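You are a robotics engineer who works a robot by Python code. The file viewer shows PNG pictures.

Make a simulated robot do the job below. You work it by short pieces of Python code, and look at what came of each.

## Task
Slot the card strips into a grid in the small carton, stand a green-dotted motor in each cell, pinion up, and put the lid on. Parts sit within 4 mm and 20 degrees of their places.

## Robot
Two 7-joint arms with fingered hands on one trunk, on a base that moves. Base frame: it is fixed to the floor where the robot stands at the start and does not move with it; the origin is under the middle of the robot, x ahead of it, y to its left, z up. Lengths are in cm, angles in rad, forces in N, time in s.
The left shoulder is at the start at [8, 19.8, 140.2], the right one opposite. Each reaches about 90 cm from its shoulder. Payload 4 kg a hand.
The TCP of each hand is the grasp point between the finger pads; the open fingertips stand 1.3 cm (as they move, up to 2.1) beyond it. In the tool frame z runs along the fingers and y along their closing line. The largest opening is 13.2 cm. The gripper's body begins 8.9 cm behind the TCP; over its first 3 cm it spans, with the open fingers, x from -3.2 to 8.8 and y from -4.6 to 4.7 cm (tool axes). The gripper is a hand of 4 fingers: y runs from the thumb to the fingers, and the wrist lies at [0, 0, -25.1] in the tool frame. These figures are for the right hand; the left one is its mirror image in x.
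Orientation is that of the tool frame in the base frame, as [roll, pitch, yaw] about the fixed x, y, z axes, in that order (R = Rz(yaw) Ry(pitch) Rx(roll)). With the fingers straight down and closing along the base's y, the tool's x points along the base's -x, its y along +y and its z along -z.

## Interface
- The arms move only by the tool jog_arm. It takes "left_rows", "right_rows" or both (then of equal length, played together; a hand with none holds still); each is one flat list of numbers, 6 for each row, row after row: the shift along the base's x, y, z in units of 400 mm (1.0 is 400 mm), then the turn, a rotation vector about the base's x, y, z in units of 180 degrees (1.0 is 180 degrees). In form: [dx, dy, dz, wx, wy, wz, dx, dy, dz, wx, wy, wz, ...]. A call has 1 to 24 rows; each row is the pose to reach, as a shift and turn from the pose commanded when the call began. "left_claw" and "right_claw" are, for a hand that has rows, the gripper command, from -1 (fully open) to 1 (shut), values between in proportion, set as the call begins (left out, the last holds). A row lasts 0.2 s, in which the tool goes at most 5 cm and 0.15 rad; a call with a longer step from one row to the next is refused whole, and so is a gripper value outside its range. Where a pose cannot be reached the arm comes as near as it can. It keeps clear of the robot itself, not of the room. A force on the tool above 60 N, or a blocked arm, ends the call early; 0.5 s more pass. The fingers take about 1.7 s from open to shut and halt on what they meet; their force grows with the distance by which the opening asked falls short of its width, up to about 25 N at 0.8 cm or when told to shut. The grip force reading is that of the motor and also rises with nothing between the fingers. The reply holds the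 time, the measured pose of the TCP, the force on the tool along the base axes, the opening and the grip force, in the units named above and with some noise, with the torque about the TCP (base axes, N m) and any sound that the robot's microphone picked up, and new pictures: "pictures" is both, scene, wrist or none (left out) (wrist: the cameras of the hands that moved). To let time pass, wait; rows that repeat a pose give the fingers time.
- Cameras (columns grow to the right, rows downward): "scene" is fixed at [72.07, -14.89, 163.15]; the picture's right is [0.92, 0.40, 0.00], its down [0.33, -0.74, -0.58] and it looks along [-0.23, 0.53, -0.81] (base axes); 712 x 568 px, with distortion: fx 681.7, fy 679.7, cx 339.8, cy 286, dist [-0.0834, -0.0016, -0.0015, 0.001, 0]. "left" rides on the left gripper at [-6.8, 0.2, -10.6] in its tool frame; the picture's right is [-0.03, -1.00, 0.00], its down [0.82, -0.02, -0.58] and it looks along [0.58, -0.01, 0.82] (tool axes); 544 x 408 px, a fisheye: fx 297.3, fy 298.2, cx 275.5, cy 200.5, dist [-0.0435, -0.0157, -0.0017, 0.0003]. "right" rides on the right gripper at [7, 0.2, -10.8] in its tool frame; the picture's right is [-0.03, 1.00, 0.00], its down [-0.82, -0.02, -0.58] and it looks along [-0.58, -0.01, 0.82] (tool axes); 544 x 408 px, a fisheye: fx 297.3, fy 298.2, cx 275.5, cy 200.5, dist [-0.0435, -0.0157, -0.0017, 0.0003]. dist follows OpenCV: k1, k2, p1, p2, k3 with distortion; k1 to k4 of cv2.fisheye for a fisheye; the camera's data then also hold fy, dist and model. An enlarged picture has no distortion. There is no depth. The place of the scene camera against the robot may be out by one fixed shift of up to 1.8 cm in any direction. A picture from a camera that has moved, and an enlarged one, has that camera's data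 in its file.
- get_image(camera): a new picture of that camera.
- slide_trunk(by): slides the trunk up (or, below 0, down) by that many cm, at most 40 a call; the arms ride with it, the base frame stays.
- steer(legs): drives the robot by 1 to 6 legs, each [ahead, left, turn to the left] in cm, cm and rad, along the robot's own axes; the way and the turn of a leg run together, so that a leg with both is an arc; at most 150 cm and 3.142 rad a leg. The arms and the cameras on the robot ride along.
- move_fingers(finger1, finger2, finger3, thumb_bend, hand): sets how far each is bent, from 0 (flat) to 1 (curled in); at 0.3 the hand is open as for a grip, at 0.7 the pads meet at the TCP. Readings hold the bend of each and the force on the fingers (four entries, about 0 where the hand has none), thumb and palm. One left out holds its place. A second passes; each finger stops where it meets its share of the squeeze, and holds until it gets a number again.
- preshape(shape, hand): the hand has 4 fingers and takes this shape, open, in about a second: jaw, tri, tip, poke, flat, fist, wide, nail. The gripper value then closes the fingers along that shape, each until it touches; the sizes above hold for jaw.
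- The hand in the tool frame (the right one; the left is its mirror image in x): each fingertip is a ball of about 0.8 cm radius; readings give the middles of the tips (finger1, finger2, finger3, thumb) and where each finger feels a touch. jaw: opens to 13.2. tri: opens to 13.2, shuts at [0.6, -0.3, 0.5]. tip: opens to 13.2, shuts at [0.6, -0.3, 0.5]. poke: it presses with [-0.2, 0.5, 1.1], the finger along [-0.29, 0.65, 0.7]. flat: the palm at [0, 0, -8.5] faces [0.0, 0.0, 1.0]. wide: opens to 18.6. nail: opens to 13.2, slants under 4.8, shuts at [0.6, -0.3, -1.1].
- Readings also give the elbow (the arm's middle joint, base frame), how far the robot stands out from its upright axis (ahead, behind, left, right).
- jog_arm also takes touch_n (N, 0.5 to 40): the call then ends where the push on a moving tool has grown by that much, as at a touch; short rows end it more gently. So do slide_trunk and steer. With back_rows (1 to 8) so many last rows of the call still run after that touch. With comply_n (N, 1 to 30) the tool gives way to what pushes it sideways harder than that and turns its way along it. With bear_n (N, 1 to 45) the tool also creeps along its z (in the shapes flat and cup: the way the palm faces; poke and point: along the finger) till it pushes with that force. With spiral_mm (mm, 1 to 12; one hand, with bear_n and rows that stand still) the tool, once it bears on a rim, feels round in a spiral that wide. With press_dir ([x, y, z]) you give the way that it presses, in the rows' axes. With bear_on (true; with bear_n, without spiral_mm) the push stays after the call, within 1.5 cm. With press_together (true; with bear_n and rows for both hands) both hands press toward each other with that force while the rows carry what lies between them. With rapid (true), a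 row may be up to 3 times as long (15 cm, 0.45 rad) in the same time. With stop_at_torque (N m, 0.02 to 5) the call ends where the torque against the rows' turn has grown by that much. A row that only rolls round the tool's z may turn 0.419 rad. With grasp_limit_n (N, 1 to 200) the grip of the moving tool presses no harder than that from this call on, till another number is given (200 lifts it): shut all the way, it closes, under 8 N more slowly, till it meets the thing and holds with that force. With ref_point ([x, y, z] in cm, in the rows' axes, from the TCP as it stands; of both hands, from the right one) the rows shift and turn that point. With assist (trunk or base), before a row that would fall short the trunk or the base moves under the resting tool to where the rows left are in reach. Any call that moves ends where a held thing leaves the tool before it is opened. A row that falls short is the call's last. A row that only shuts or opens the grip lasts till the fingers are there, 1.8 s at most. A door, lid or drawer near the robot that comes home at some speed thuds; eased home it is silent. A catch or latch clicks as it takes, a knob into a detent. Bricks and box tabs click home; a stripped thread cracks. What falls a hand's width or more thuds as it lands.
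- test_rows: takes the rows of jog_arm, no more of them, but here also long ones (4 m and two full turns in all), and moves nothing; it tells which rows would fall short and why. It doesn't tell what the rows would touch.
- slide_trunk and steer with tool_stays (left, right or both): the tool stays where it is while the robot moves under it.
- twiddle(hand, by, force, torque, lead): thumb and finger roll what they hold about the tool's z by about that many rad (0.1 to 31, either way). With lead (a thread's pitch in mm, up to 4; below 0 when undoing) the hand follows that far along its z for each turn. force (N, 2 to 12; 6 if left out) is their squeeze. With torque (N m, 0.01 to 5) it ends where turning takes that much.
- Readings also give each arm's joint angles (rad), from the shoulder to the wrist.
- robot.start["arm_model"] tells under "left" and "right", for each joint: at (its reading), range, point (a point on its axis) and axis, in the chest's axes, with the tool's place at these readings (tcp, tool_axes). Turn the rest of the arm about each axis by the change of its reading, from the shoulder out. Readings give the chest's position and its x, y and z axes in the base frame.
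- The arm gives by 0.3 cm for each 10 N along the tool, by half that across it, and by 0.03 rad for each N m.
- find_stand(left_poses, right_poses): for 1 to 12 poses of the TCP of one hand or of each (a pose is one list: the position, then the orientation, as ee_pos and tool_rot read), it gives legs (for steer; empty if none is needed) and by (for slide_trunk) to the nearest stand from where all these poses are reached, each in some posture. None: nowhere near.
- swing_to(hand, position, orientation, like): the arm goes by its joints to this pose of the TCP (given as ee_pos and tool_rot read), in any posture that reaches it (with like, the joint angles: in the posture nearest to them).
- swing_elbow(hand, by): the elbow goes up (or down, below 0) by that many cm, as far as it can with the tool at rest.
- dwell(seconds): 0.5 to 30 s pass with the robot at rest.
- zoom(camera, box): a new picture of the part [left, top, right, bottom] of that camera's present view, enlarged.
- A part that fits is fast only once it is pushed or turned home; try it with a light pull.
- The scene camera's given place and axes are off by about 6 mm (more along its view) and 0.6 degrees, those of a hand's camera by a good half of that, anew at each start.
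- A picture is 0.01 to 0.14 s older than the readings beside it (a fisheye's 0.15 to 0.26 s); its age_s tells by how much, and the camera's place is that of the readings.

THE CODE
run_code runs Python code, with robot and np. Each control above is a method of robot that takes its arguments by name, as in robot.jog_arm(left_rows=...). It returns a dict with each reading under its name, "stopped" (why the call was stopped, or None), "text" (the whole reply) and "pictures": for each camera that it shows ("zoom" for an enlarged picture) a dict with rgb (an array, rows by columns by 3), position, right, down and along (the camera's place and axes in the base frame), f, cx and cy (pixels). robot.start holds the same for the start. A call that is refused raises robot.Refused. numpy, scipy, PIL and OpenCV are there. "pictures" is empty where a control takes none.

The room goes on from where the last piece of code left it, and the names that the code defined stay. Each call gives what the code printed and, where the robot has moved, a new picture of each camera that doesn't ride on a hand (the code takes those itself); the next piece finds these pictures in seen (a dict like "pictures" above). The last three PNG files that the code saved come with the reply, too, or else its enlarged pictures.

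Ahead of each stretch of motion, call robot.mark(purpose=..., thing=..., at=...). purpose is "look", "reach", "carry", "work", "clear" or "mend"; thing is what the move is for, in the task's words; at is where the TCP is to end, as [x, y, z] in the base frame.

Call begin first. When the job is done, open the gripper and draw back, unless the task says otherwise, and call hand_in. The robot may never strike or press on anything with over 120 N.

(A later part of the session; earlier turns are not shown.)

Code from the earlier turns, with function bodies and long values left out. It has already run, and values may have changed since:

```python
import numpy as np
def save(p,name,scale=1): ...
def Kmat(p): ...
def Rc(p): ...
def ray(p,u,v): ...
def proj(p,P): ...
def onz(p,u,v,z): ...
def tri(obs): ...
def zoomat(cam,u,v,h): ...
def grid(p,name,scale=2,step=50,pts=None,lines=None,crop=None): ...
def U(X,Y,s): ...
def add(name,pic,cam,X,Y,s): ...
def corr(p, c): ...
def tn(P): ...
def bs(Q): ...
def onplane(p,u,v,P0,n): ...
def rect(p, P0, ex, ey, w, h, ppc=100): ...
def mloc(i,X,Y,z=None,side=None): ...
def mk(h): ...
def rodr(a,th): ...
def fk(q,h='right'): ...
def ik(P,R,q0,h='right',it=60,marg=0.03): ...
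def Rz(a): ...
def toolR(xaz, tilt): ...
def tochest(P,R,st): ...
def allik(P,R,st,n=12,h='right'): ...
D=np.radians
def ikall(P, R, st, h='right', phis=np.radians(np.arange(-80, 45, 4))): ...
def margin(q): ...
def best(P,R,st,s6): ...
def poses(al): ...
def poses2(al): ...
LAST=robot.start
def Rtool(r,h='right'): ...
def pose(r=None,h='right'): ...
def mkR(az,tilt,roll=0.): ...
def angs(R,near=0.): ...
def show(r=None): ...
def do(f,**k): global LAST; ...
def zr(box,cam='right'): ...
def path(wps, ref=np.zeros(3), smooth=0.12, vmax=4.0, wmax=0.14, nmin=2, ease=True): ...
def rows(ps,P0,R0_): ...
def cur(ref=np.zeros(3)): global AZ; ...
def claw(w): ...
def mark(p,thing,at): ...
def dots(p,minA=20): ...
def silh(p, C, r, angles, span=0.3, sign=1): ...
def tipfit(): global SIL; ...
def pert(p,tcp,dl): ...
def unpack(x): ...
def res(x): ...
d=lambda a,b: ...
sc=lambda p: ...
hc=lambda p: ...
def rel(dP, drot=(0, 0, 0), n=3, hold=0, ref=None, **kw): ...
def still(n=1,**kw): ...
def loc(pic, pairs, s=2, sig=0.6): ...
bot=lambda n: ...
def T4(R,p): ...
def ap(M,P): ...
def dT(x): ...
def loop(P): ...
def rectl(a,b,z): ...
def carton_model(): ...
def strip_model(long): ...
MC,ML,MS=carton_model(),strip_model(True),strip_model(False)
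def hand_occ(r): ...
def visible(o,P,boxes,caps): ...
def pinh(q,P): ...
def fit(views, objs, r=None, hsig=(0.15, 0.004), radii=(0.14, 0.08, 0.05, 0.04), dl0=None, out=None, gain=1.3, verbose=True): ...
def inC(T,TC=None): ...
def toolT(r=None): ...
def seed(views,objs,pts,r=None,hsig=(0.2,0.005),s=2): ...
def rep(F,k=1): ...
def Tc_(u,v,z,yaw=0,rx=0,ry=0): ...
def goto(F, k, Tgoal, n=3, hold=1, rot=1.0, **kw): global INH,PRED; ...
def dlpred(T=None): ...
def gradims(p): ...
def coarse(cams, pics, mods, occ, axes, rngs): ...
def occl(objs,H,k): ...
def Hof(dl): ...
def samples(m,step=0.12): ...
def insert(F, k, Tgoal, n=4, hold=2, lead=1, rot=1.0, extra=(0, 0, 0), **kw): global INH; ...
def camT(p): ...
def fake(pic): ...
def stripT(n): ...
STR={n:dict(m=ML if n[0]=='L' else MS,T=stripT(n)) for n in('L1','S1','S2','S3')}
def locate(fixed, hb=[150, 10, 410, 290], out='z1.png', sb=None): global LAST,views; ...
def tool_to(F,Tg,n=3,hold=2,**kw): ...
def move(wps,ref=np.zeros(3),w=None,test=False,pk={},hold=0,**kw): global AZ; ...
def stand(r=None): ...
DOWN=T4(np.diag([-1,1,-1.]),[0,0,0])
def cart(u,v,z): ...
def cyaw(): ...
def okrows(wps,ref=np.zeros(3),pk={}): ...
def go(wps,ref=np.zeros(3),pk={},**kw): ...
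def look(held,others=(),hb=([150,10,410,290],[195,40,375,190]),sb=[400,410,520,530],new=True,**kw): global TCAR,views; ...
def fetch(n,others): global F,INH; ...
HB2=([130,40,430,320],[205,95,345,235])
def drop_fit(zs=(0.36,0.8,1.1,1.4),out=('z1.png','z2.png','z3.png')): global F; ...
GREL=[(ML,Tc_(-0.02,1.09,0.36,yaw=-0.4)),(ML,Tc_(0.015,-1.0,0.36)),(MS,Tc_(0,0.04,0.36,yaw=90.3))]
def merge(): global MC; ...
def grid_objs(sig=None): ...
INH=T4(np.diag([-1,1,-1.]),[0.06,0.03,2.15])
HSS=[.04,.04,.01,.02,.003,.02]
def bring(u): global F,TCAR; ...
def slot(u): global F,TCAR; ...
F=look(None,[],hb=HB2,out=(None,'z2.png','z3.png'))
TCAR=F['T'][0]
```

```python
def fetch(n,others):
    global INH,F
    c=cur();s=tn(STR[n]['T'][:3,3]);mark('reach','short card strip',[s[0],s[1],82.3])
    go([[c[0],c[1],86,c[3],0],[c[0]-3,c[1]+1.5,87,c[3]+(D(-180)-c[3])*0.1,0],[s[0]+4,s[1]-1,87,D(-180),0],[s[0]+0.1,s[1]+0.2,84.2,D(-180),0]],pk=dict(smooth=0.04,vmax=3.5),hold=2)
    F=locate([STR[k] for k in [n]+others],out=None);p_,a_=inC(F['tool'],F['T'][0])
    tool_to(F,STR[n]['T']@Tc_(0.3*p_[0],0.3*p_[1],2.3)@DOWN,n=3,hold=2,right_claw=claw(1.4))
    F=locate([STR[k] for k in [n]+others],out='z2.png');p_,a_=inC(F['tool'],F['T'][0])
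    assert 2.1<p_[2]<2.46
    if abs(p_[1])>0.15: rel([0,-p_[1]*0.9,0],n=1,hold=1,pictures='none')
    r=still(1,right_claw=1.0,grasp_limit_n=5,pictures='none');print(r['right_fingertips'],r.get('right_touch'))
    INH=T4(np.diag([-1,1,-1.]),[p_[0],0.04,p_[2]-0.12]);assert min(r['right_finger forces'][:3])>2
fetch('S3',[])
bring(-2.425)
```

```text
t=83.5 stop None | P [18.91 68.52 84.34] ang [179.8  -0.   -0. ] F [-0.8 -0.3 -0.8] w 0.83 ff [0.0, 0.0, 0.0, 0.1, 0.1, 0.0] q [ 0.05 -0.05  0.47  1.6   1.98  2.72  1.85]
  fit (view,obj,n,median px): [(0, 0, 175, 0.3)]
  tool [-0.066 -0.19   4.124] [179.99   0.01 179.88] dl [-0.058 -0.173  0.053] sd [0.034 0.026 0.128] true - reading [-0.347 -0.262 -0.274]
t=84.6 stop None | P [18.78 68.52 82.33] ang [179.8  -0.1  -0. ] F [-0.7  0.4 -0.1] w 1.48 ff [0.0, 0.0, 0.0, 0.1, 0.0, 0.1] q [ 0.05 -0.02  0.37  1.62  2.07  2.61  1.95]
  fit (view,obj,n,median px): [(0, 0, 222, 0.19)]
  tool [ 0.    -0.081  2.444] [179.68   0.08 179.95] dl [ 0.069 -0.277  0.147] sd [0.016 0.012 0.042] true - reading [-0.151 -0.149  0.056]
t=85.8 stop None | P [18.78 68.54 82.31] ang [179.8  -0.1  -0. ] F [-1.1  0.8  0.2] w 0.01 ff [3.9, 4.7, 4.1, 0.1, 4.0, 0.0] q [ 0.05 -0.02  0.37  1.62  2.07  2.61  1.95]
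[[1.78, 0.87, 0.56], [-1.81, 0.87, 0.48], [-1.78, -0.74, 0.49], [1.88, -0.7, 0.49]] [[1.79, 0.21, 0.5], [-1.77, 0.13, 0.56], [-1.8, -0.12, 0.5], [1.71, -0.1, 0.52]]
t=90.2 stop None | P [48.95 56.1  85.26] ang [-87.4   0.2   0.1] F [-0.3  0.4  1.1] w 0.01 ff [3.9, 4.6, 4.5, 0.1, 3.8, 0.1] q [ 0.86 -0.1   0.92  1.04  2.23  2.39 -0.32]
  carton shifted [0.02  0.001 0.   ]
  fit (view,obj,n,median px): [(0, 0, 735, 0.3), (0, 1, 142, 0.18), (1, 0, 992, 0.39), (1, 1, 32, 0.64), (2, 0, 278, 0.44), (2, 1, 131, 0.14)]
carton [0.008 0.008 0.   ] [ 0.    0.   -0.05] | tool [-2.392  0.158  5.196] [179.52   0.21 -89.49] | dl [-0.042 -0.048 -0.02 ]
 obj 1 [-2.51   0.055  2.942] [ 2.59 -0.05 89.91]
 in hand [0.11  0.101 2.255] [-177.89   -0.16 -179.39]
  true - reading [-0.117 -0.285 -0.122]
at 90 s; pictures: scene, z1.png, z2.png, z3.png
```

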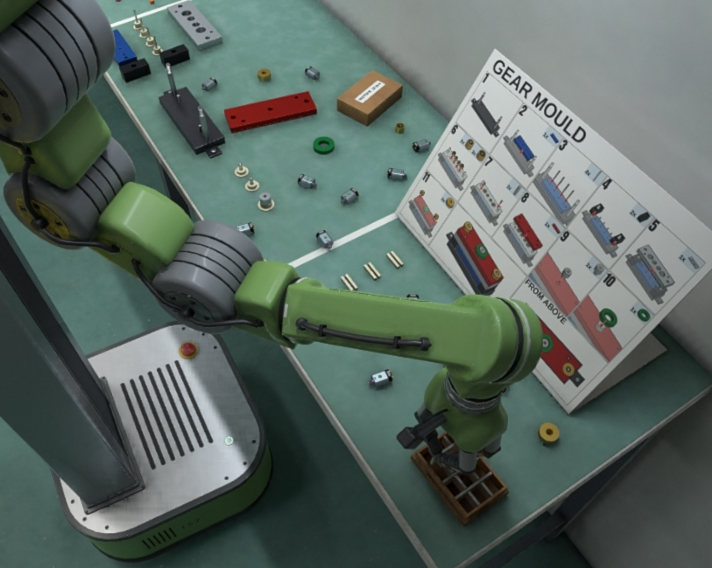

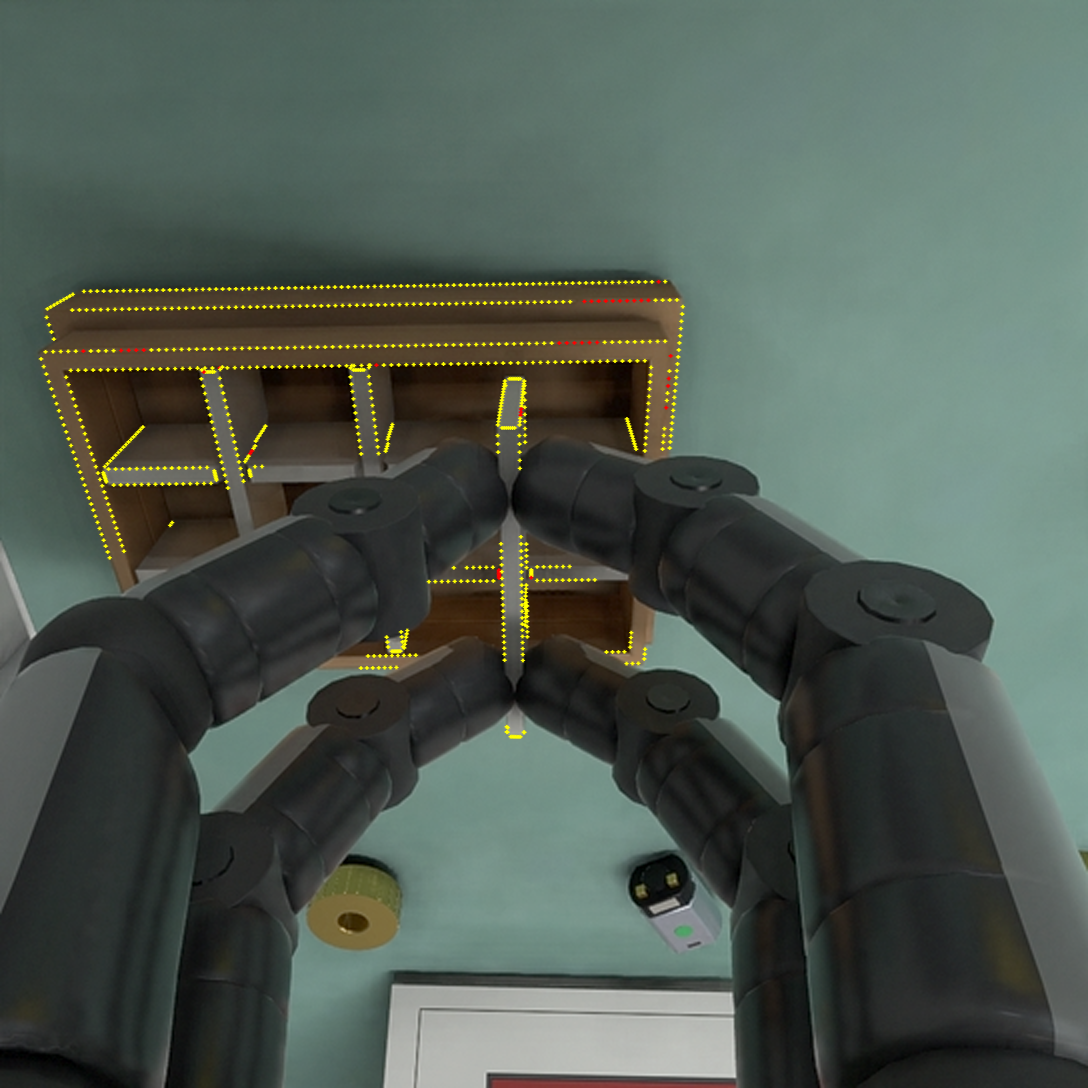

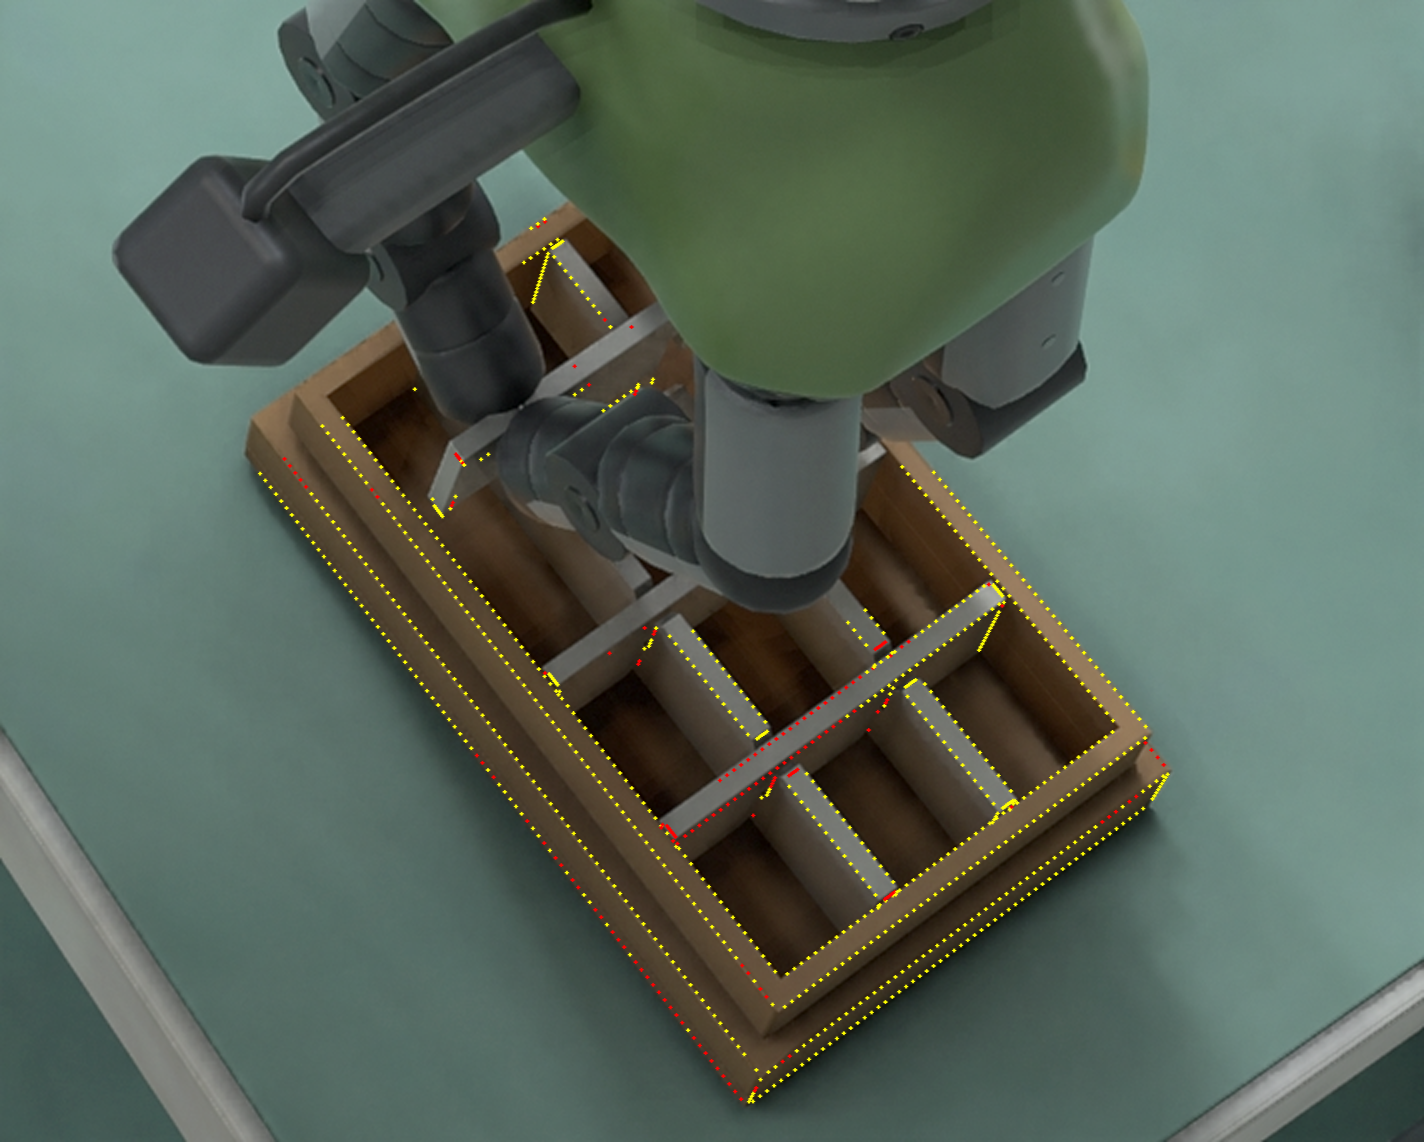

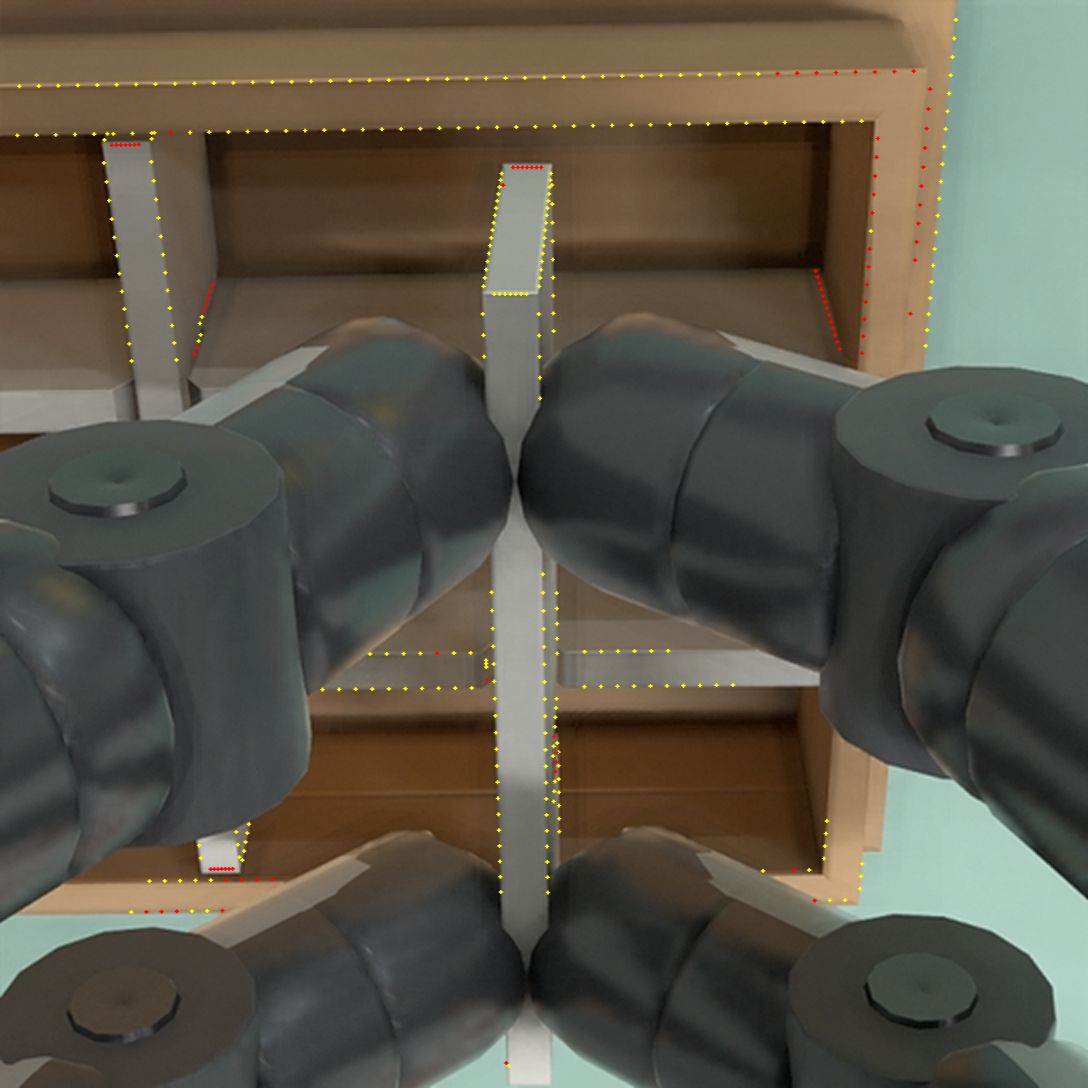

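```python
def scale_model(m,s): return dict(E=[(np.array(a_)*s,np.array(b_)*s) for a_,b_ in m['E']],B=[(np.array(c)*s,np.array(h)*s) for c,h in m['B']])
MSo=MS;MS=scale_model(MS,np.array([2.855/2.835,1,1]));GREL=[(MS if m is MSo else m,T) for m,T in GREL];GREL[3]=(MS,Tc_(2.405,0.01,0.36,yaw=90.3));merge()
INH=np.linalg.inv(F['tool'])@F['T'][1]
F=look(MS,[],hr=0.075,hs=[.05,.05,.05,.02,.005,.02],hb=HB2,new=False,out=None);TCAR=F['T'][0]
def slot(u):
    global F,TCAR
    TCAR=F['T'][0];p_,a_=inC(F['T'][1],F['T'][0])
    for k in range(3):
        g=0.85;goal=p_+g*(np.array([u,0.0,2.7])-p_)
        goto(F,1,Tc_(*goal,yaw=90.3 if abs(a_[2]-90.3)>0.7 else a_[2],rx=a_[0] if abs(a_[0])<3 else 0,ry=a_[1] if abs(a_[1])<1 else 0),n=2 if k==0 else 1,hold=3)
        F=look(MS,[],hr=0.025,hs=HSS,hb=HB2,out=('z1.png',));TCAR=F['T'][0];p_,a_=inC(F['T'][1],F['T'][0])
        if abs(p_[0]-u)<0.09 and abs(p_[1])<0.05: break
    else: return False
    insert(F,1,Tc_(u,0.0,1.5,yaw=90),n=4,hold=2,lead=1,rot=0,touch_n=3);print(LAST.get('right_mean force'))
    F=look(MS,[],hr=0.025,hs=HSS,hb=HB2,out=('z1.png','z2.png','z3.png'));TCAR=F['T'][0];return True
slot(-2.43)
```

```text
carton shifted [-0.02  -0.001  0.   ]
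  fit (view,obj,n,median px): [(0, 0, 738, 0.28), (0, 1, 146, 0.17), (1, 0, 1025, 0.35), (1, 1, 89, 0.33), (2, 0, 289, 0.37), (2, 1, 139, 0.32)]
carton [0.02  0.002 0.   ] [ 0.    0.   -0.04] | tool [-2.444  0.162  5.172] [-179.81    0.29  -89.7 ] | dl [-0.094 -0.043 -0.044]
 obj 1 [-2.539  0.005  3.087] [ 1.84  0.08 89.67]
 in hand [0.168 0.103 2.084] [-177.97   -0.38 -179.38]
  true - reading [-0.169 -0.28  -0.146]
t=91.3 stop None | P [49.06 55.87 85.06] ang [-87.3   0.1   0. ] F [ 0.6  0.2 -0.5] w 0.01 ff [3.9, 4.6, 4.5, 0.0, 3.9, 0.0] q [ 0.86 -0.09  0.92  1.04  2.24  2.38 -0.32]
  fit (view,obj,n,median px): [(0, 0, 721, 0.26), (0, 1, 145, 0.15), (1, 0, 996, 0.34), (1, 1, 93, 0.18), (2, 0, 279, 0.41), (2, 1, 139, 0.27)]
carton [ 0.002 -0.     0.   ] [0. 0. 0.] | tool [-2.404  0.123  4.982] [179.8    0.25 -89.58] | dl [-0.217 -0.01   0.2  ]
 obj 1 [-2.513 -0.03   2.866] [ 2.28  0.23 89.8 ]
 in hand [0.161 0.103 2.115] [-177.92   -0.48 -179.38]
  true - reading [-0.239 -0.08  -0.136]
t=92.7 stop stopped in row 4 (right hand): the force on the tool changed by as much as was asked; the commanded pose now lies on the row's line, as far along as the tool got | P [49.1  55.99 84.88] ang [-87.3   0.1   0. ] F [ 0.2 -0.3  1. ] w 0.01 ff [3.9, 5.0, 4.7, 0.0, 3.9, 0.1] q [ 0.86 -0.09  0.91  1.04  2.25  2.38 -0.31]
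None
  carton shifted [-0.002  0.04   0.   ]
  fit (view,obj,n,median px): [(0, 0, 723, 0.29), (0, 1, 155, 0.33), (1, 0, 965, 0.32), (1, 1, 93, 0.17), (2, 0, 291, 0.4), (2, 1, 138, 0.28)]
carton [0.019 0.    0.   ] [ 0.    0.   -0.13] | tool [-2.328  0.105  4.839] [179.43   0.45 -89.39] | dl [-0.149 -0.07   0.132]
 obj 1 [-2.426  0.006  2.685] [ 1.26 -0.13 90.52]
 in hand [0.115 0.077 2.154] [-179.31   -0.33 -179.91]
  true - reading [-0.183 -0.171 -0.099]
at 93 s; pictures: scene, z1.png, z2.png, z3.png
```

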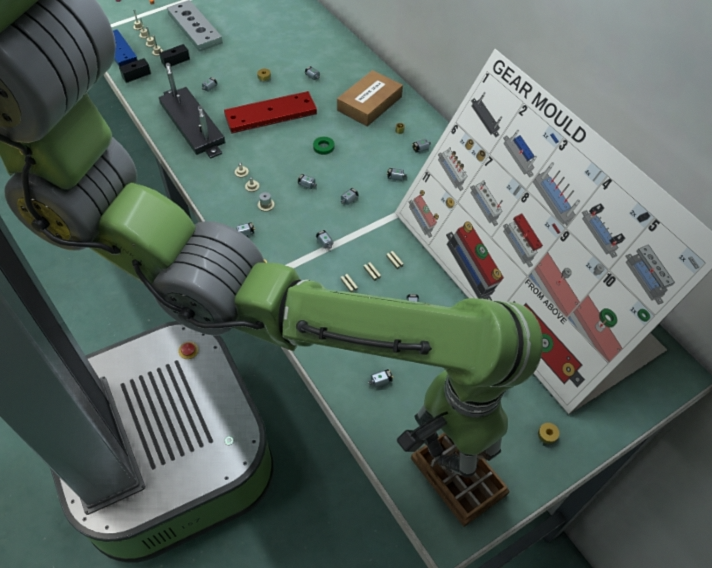

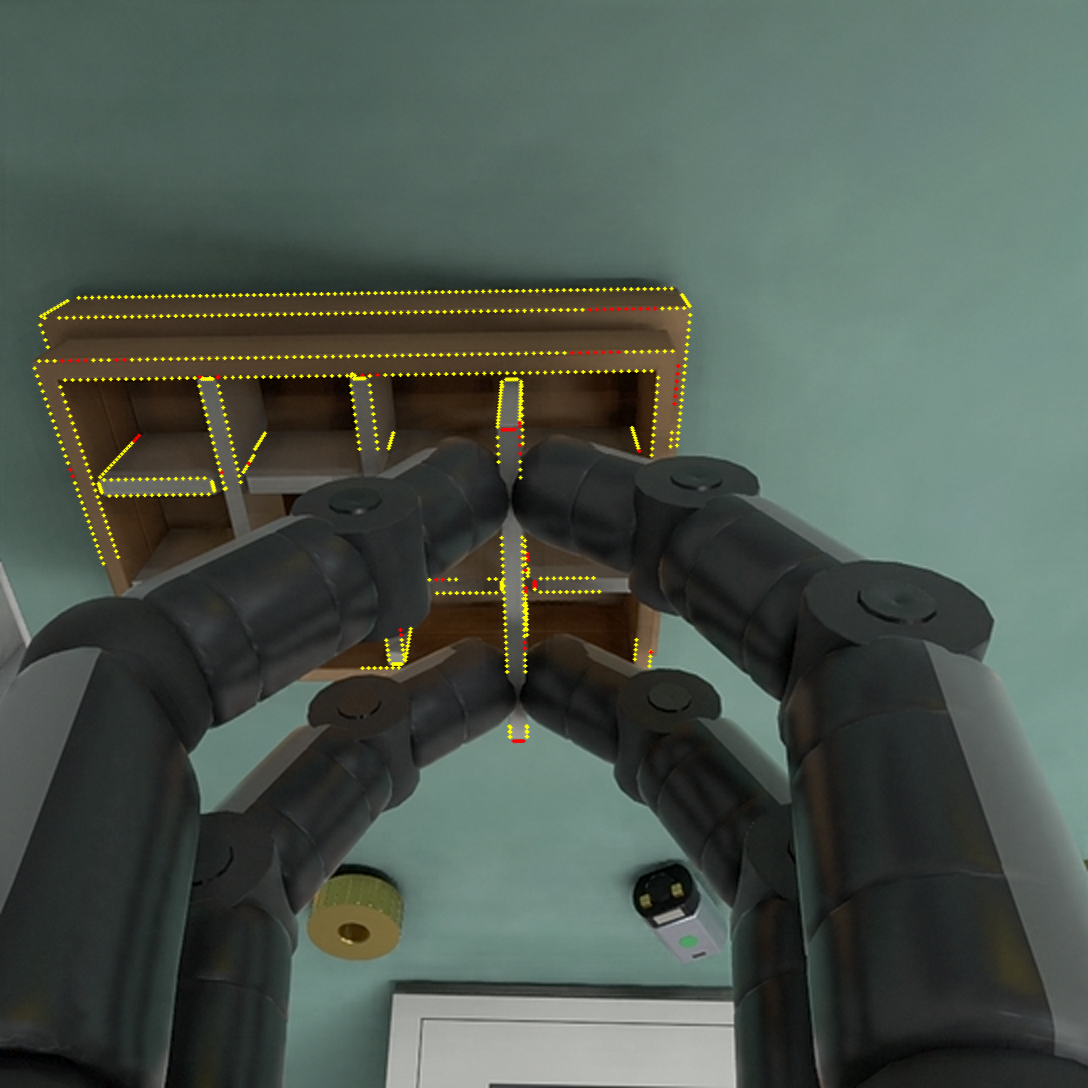

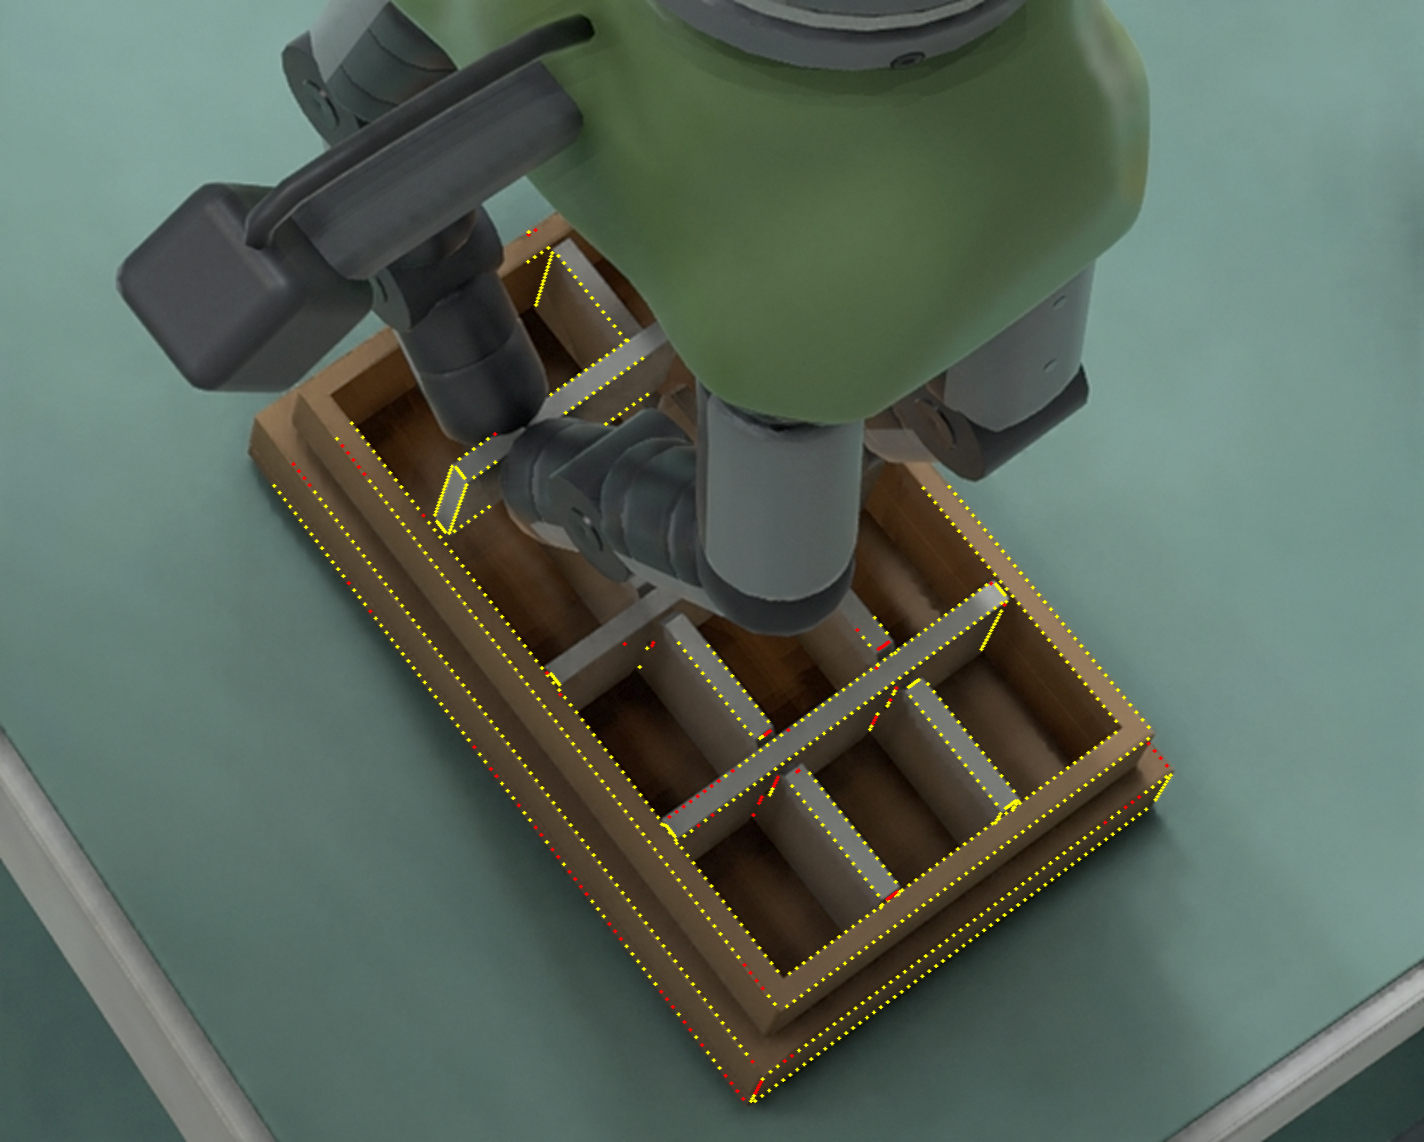

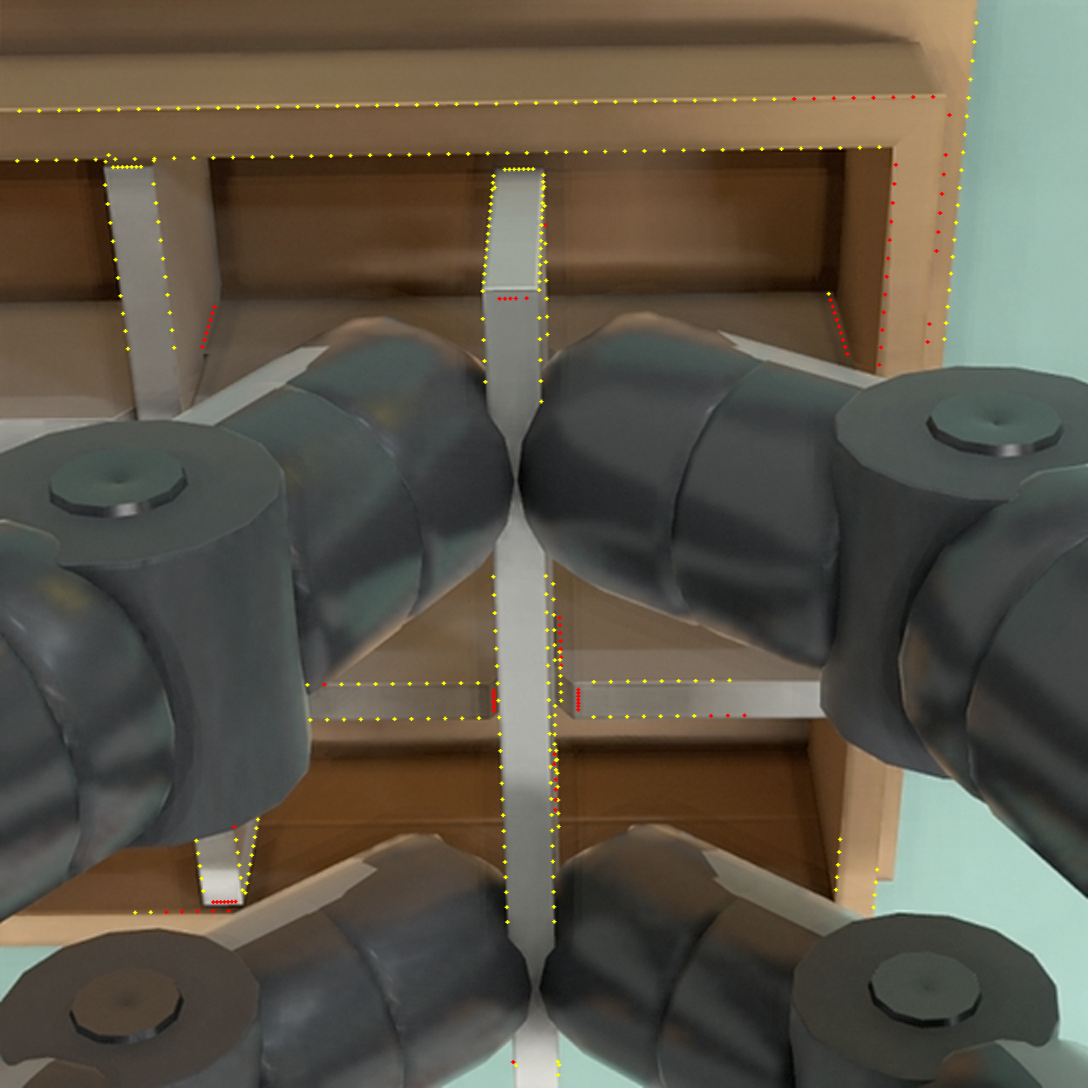

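```python
r=insert(F,1,Tc_(-2.43,-0.06,1.65,yaw=90),n=4,hold=2,lead=1,rot=0,touch_n=3)
INH[2,3]+=0.1;INH[0,3]-=0.03
F=look(MS,[],hr=0.05,hs=[.05,.05,.05,.02,.02,.02],hb=HB2,out=(None,'z2.png','z3.png'));TCAR=F['T'][0]
```

```text
t=94.0 stop stopped in row 4 (right hand): the force on the tool changed by as much as was asked; the commanded pose now lies on the row's line, as far along as the tool got | P [49.23 56.04 84.63] ang [-87.3   0.1  -0. ] F [ 0.6  0.5 -0.1] w 0.01 ff [3.9, 4.6, 4.7, 0.0, 4.0, 0.1] q [ 0.86 -0.09  0.9   1.05  2.25  2.37 -0.31]
  fit (view,obj,n,median px): [(0, 0, 699, 0.23), (0, 1, 147, 0.27), (1, 0, 948, 0.3), (1, 1, 84, 0.16), (2, 0, 285, 0.33), (2, 1, 136, 0.21)]
carton [ 0.01  -0.002  0.   ] [ 0.    0.   -0.03] | tool [-2.371  0.037  4.677] [-179.98    0.48  -89.54] | dl [-0.357 -0.087  0.038]
 obj 1 [-2.446  0.028  2.338] [ 0.64 -1.09 90.44]
 in hand [0.027 0.075 2.339] [-179.34    0.61 -179.97]
  true - reading [-0.346 -0.294 -0.011]
at 94 s; pictures: scene, z2.png, z3.png
```

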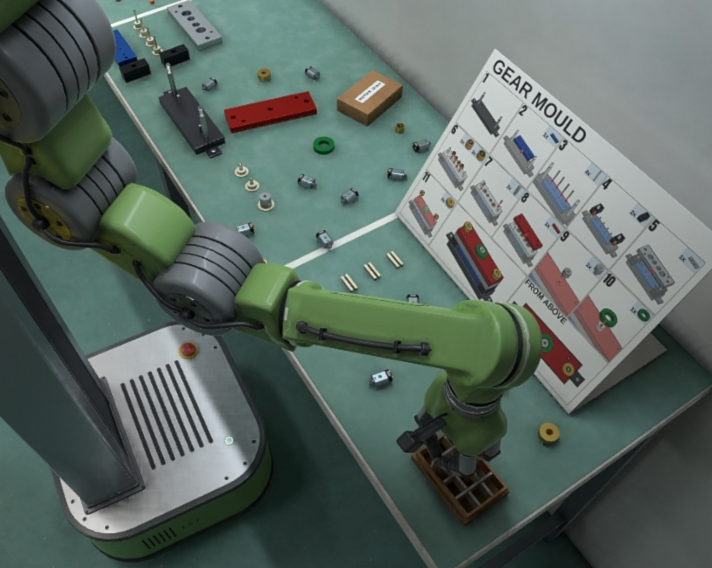

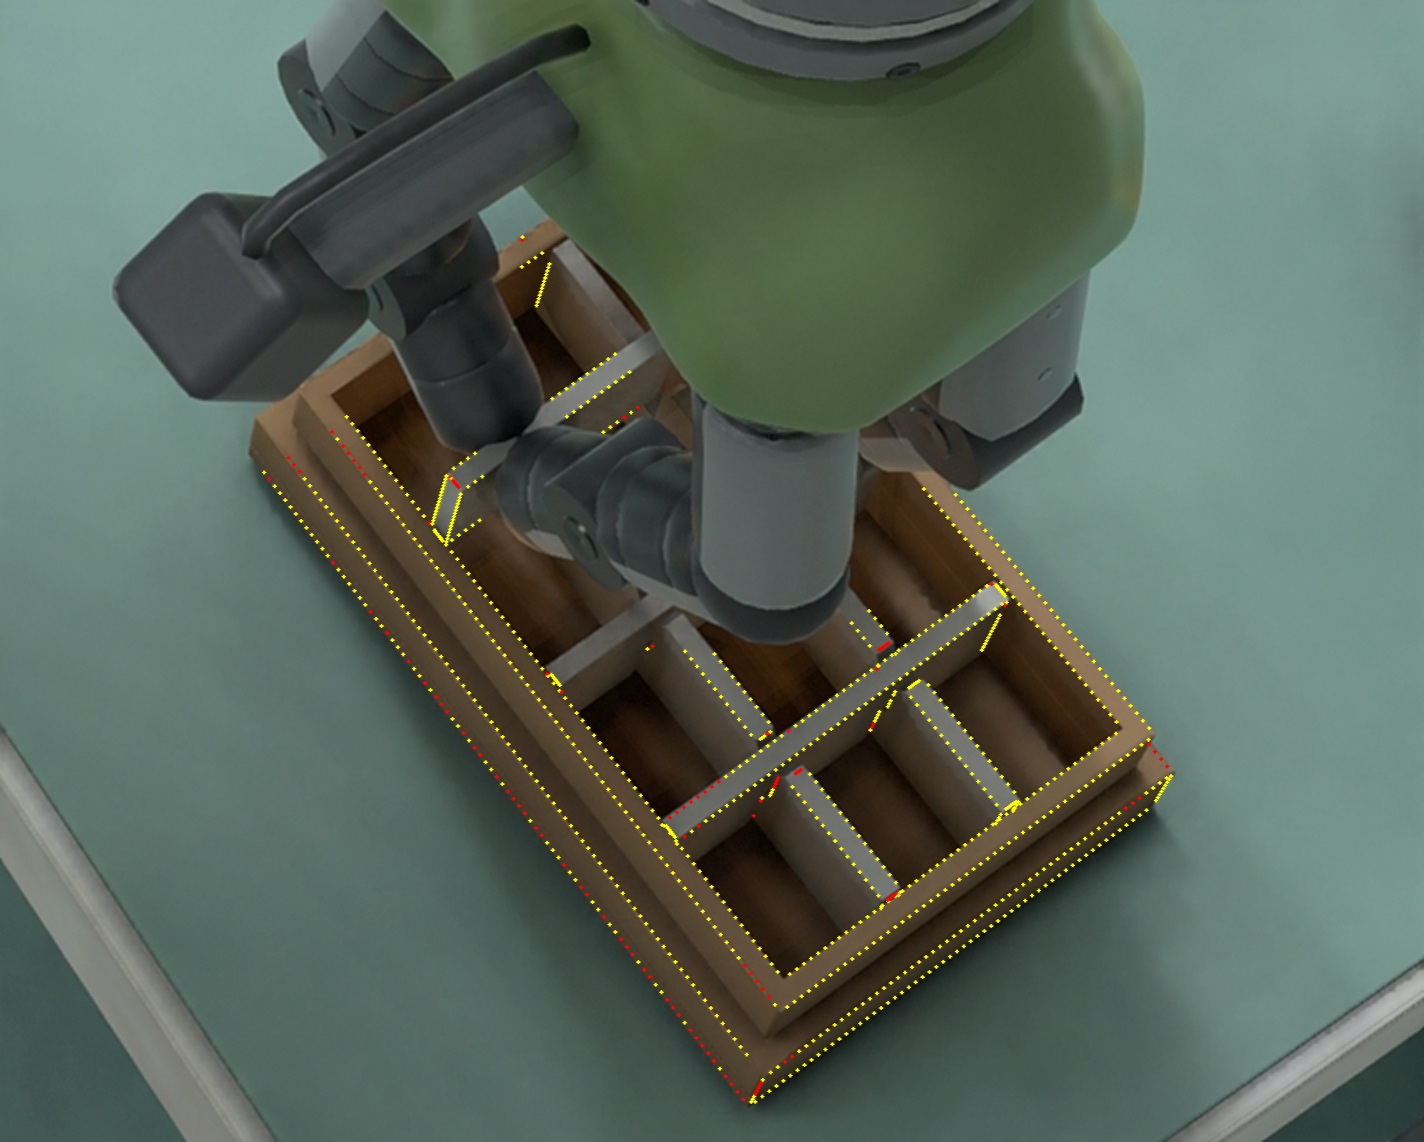

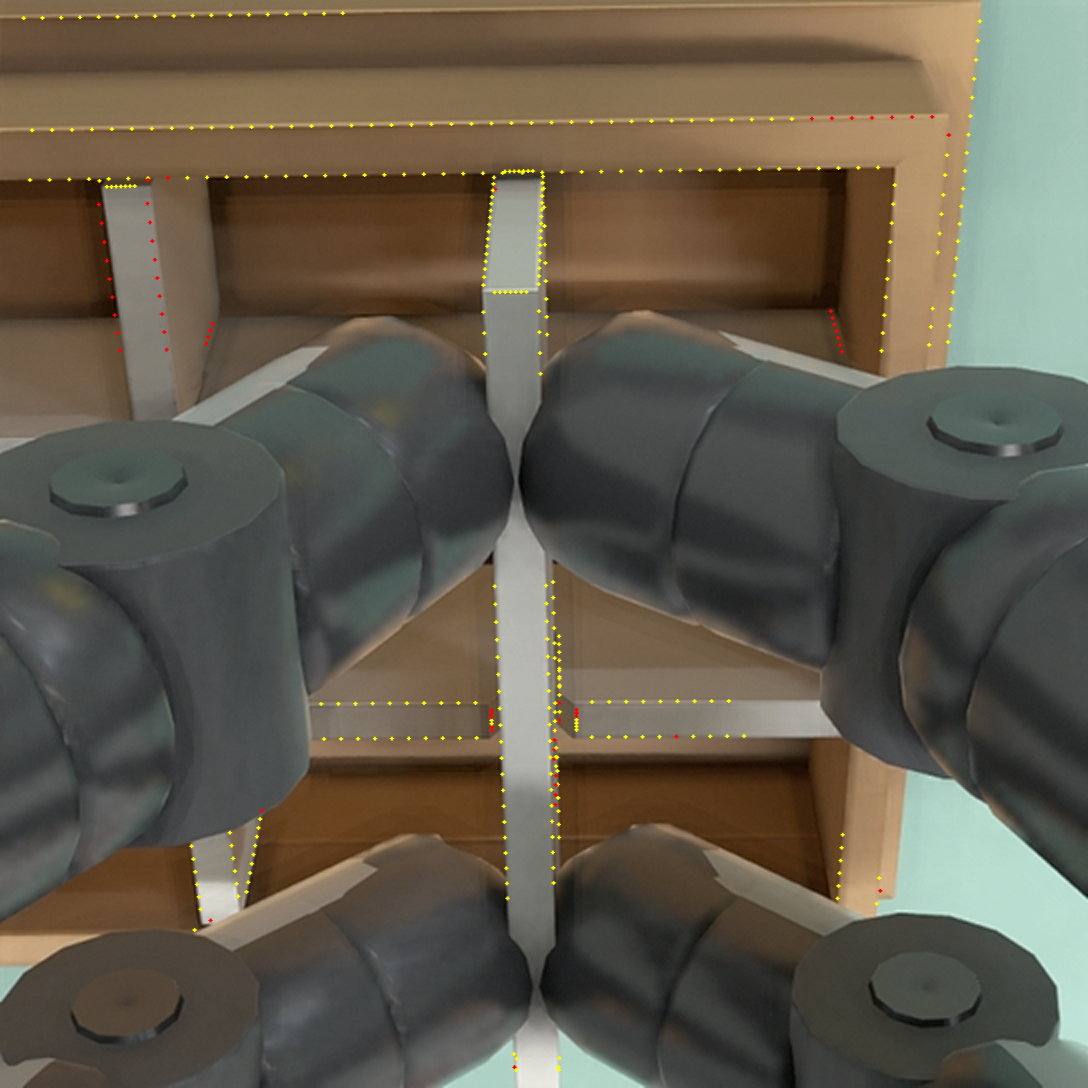

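```python
r=insert(F,1,Tc_(-2.44,0.005,1.4,yaw=90),n=4,hold=2,lead=1,rot=0,touch_n=3.5)
F=look(MS,[],hr=0.05,hs=[.05,.05,.05,.02,.02,.02],hb=HB2,out=(None,'z2.png','z3.png'));TCAR=F['T'][0]
```

```text
t=95.5 stop None | P [49.   55.94 83.77] ang [-87.3   0.1   0. ] F [-0.1  0.4  0. ] w 0.04 ff [4.4, 4.8, 4.6, 0.0, 4.5, 0.0] q [ 0.86 -0.08  0.87  1.05  2.27  2.34 -0.29]
  fit (view,obj,n,median px): [(0, 0, 672, 0.24), (0, 1, 123, 0.18), (1, 0, 906, 0.29), (1, 1, 60, 0.17), (2, 0, 298, 0.17), (2, 1, 112, 0.18)]
carton [-0.001 -0.003  0.   ] [ 0.    0.   -0.01] | tool [-2.402  0.039  3.744] [-179.96    0.54  -89.56] | dl [-0.307 -0.067  0.078]
 obj 1 [-2.468 -0.044  1.499] [-0.02 -0.29 89.52]
 in hand [0.103 0.068 2.244] [-179.99   -0.24 -179.08]
  true - reading [-0.143 -0.198 -0.084]
at 96 s; pictures: scene, z2.png, z3.png
```

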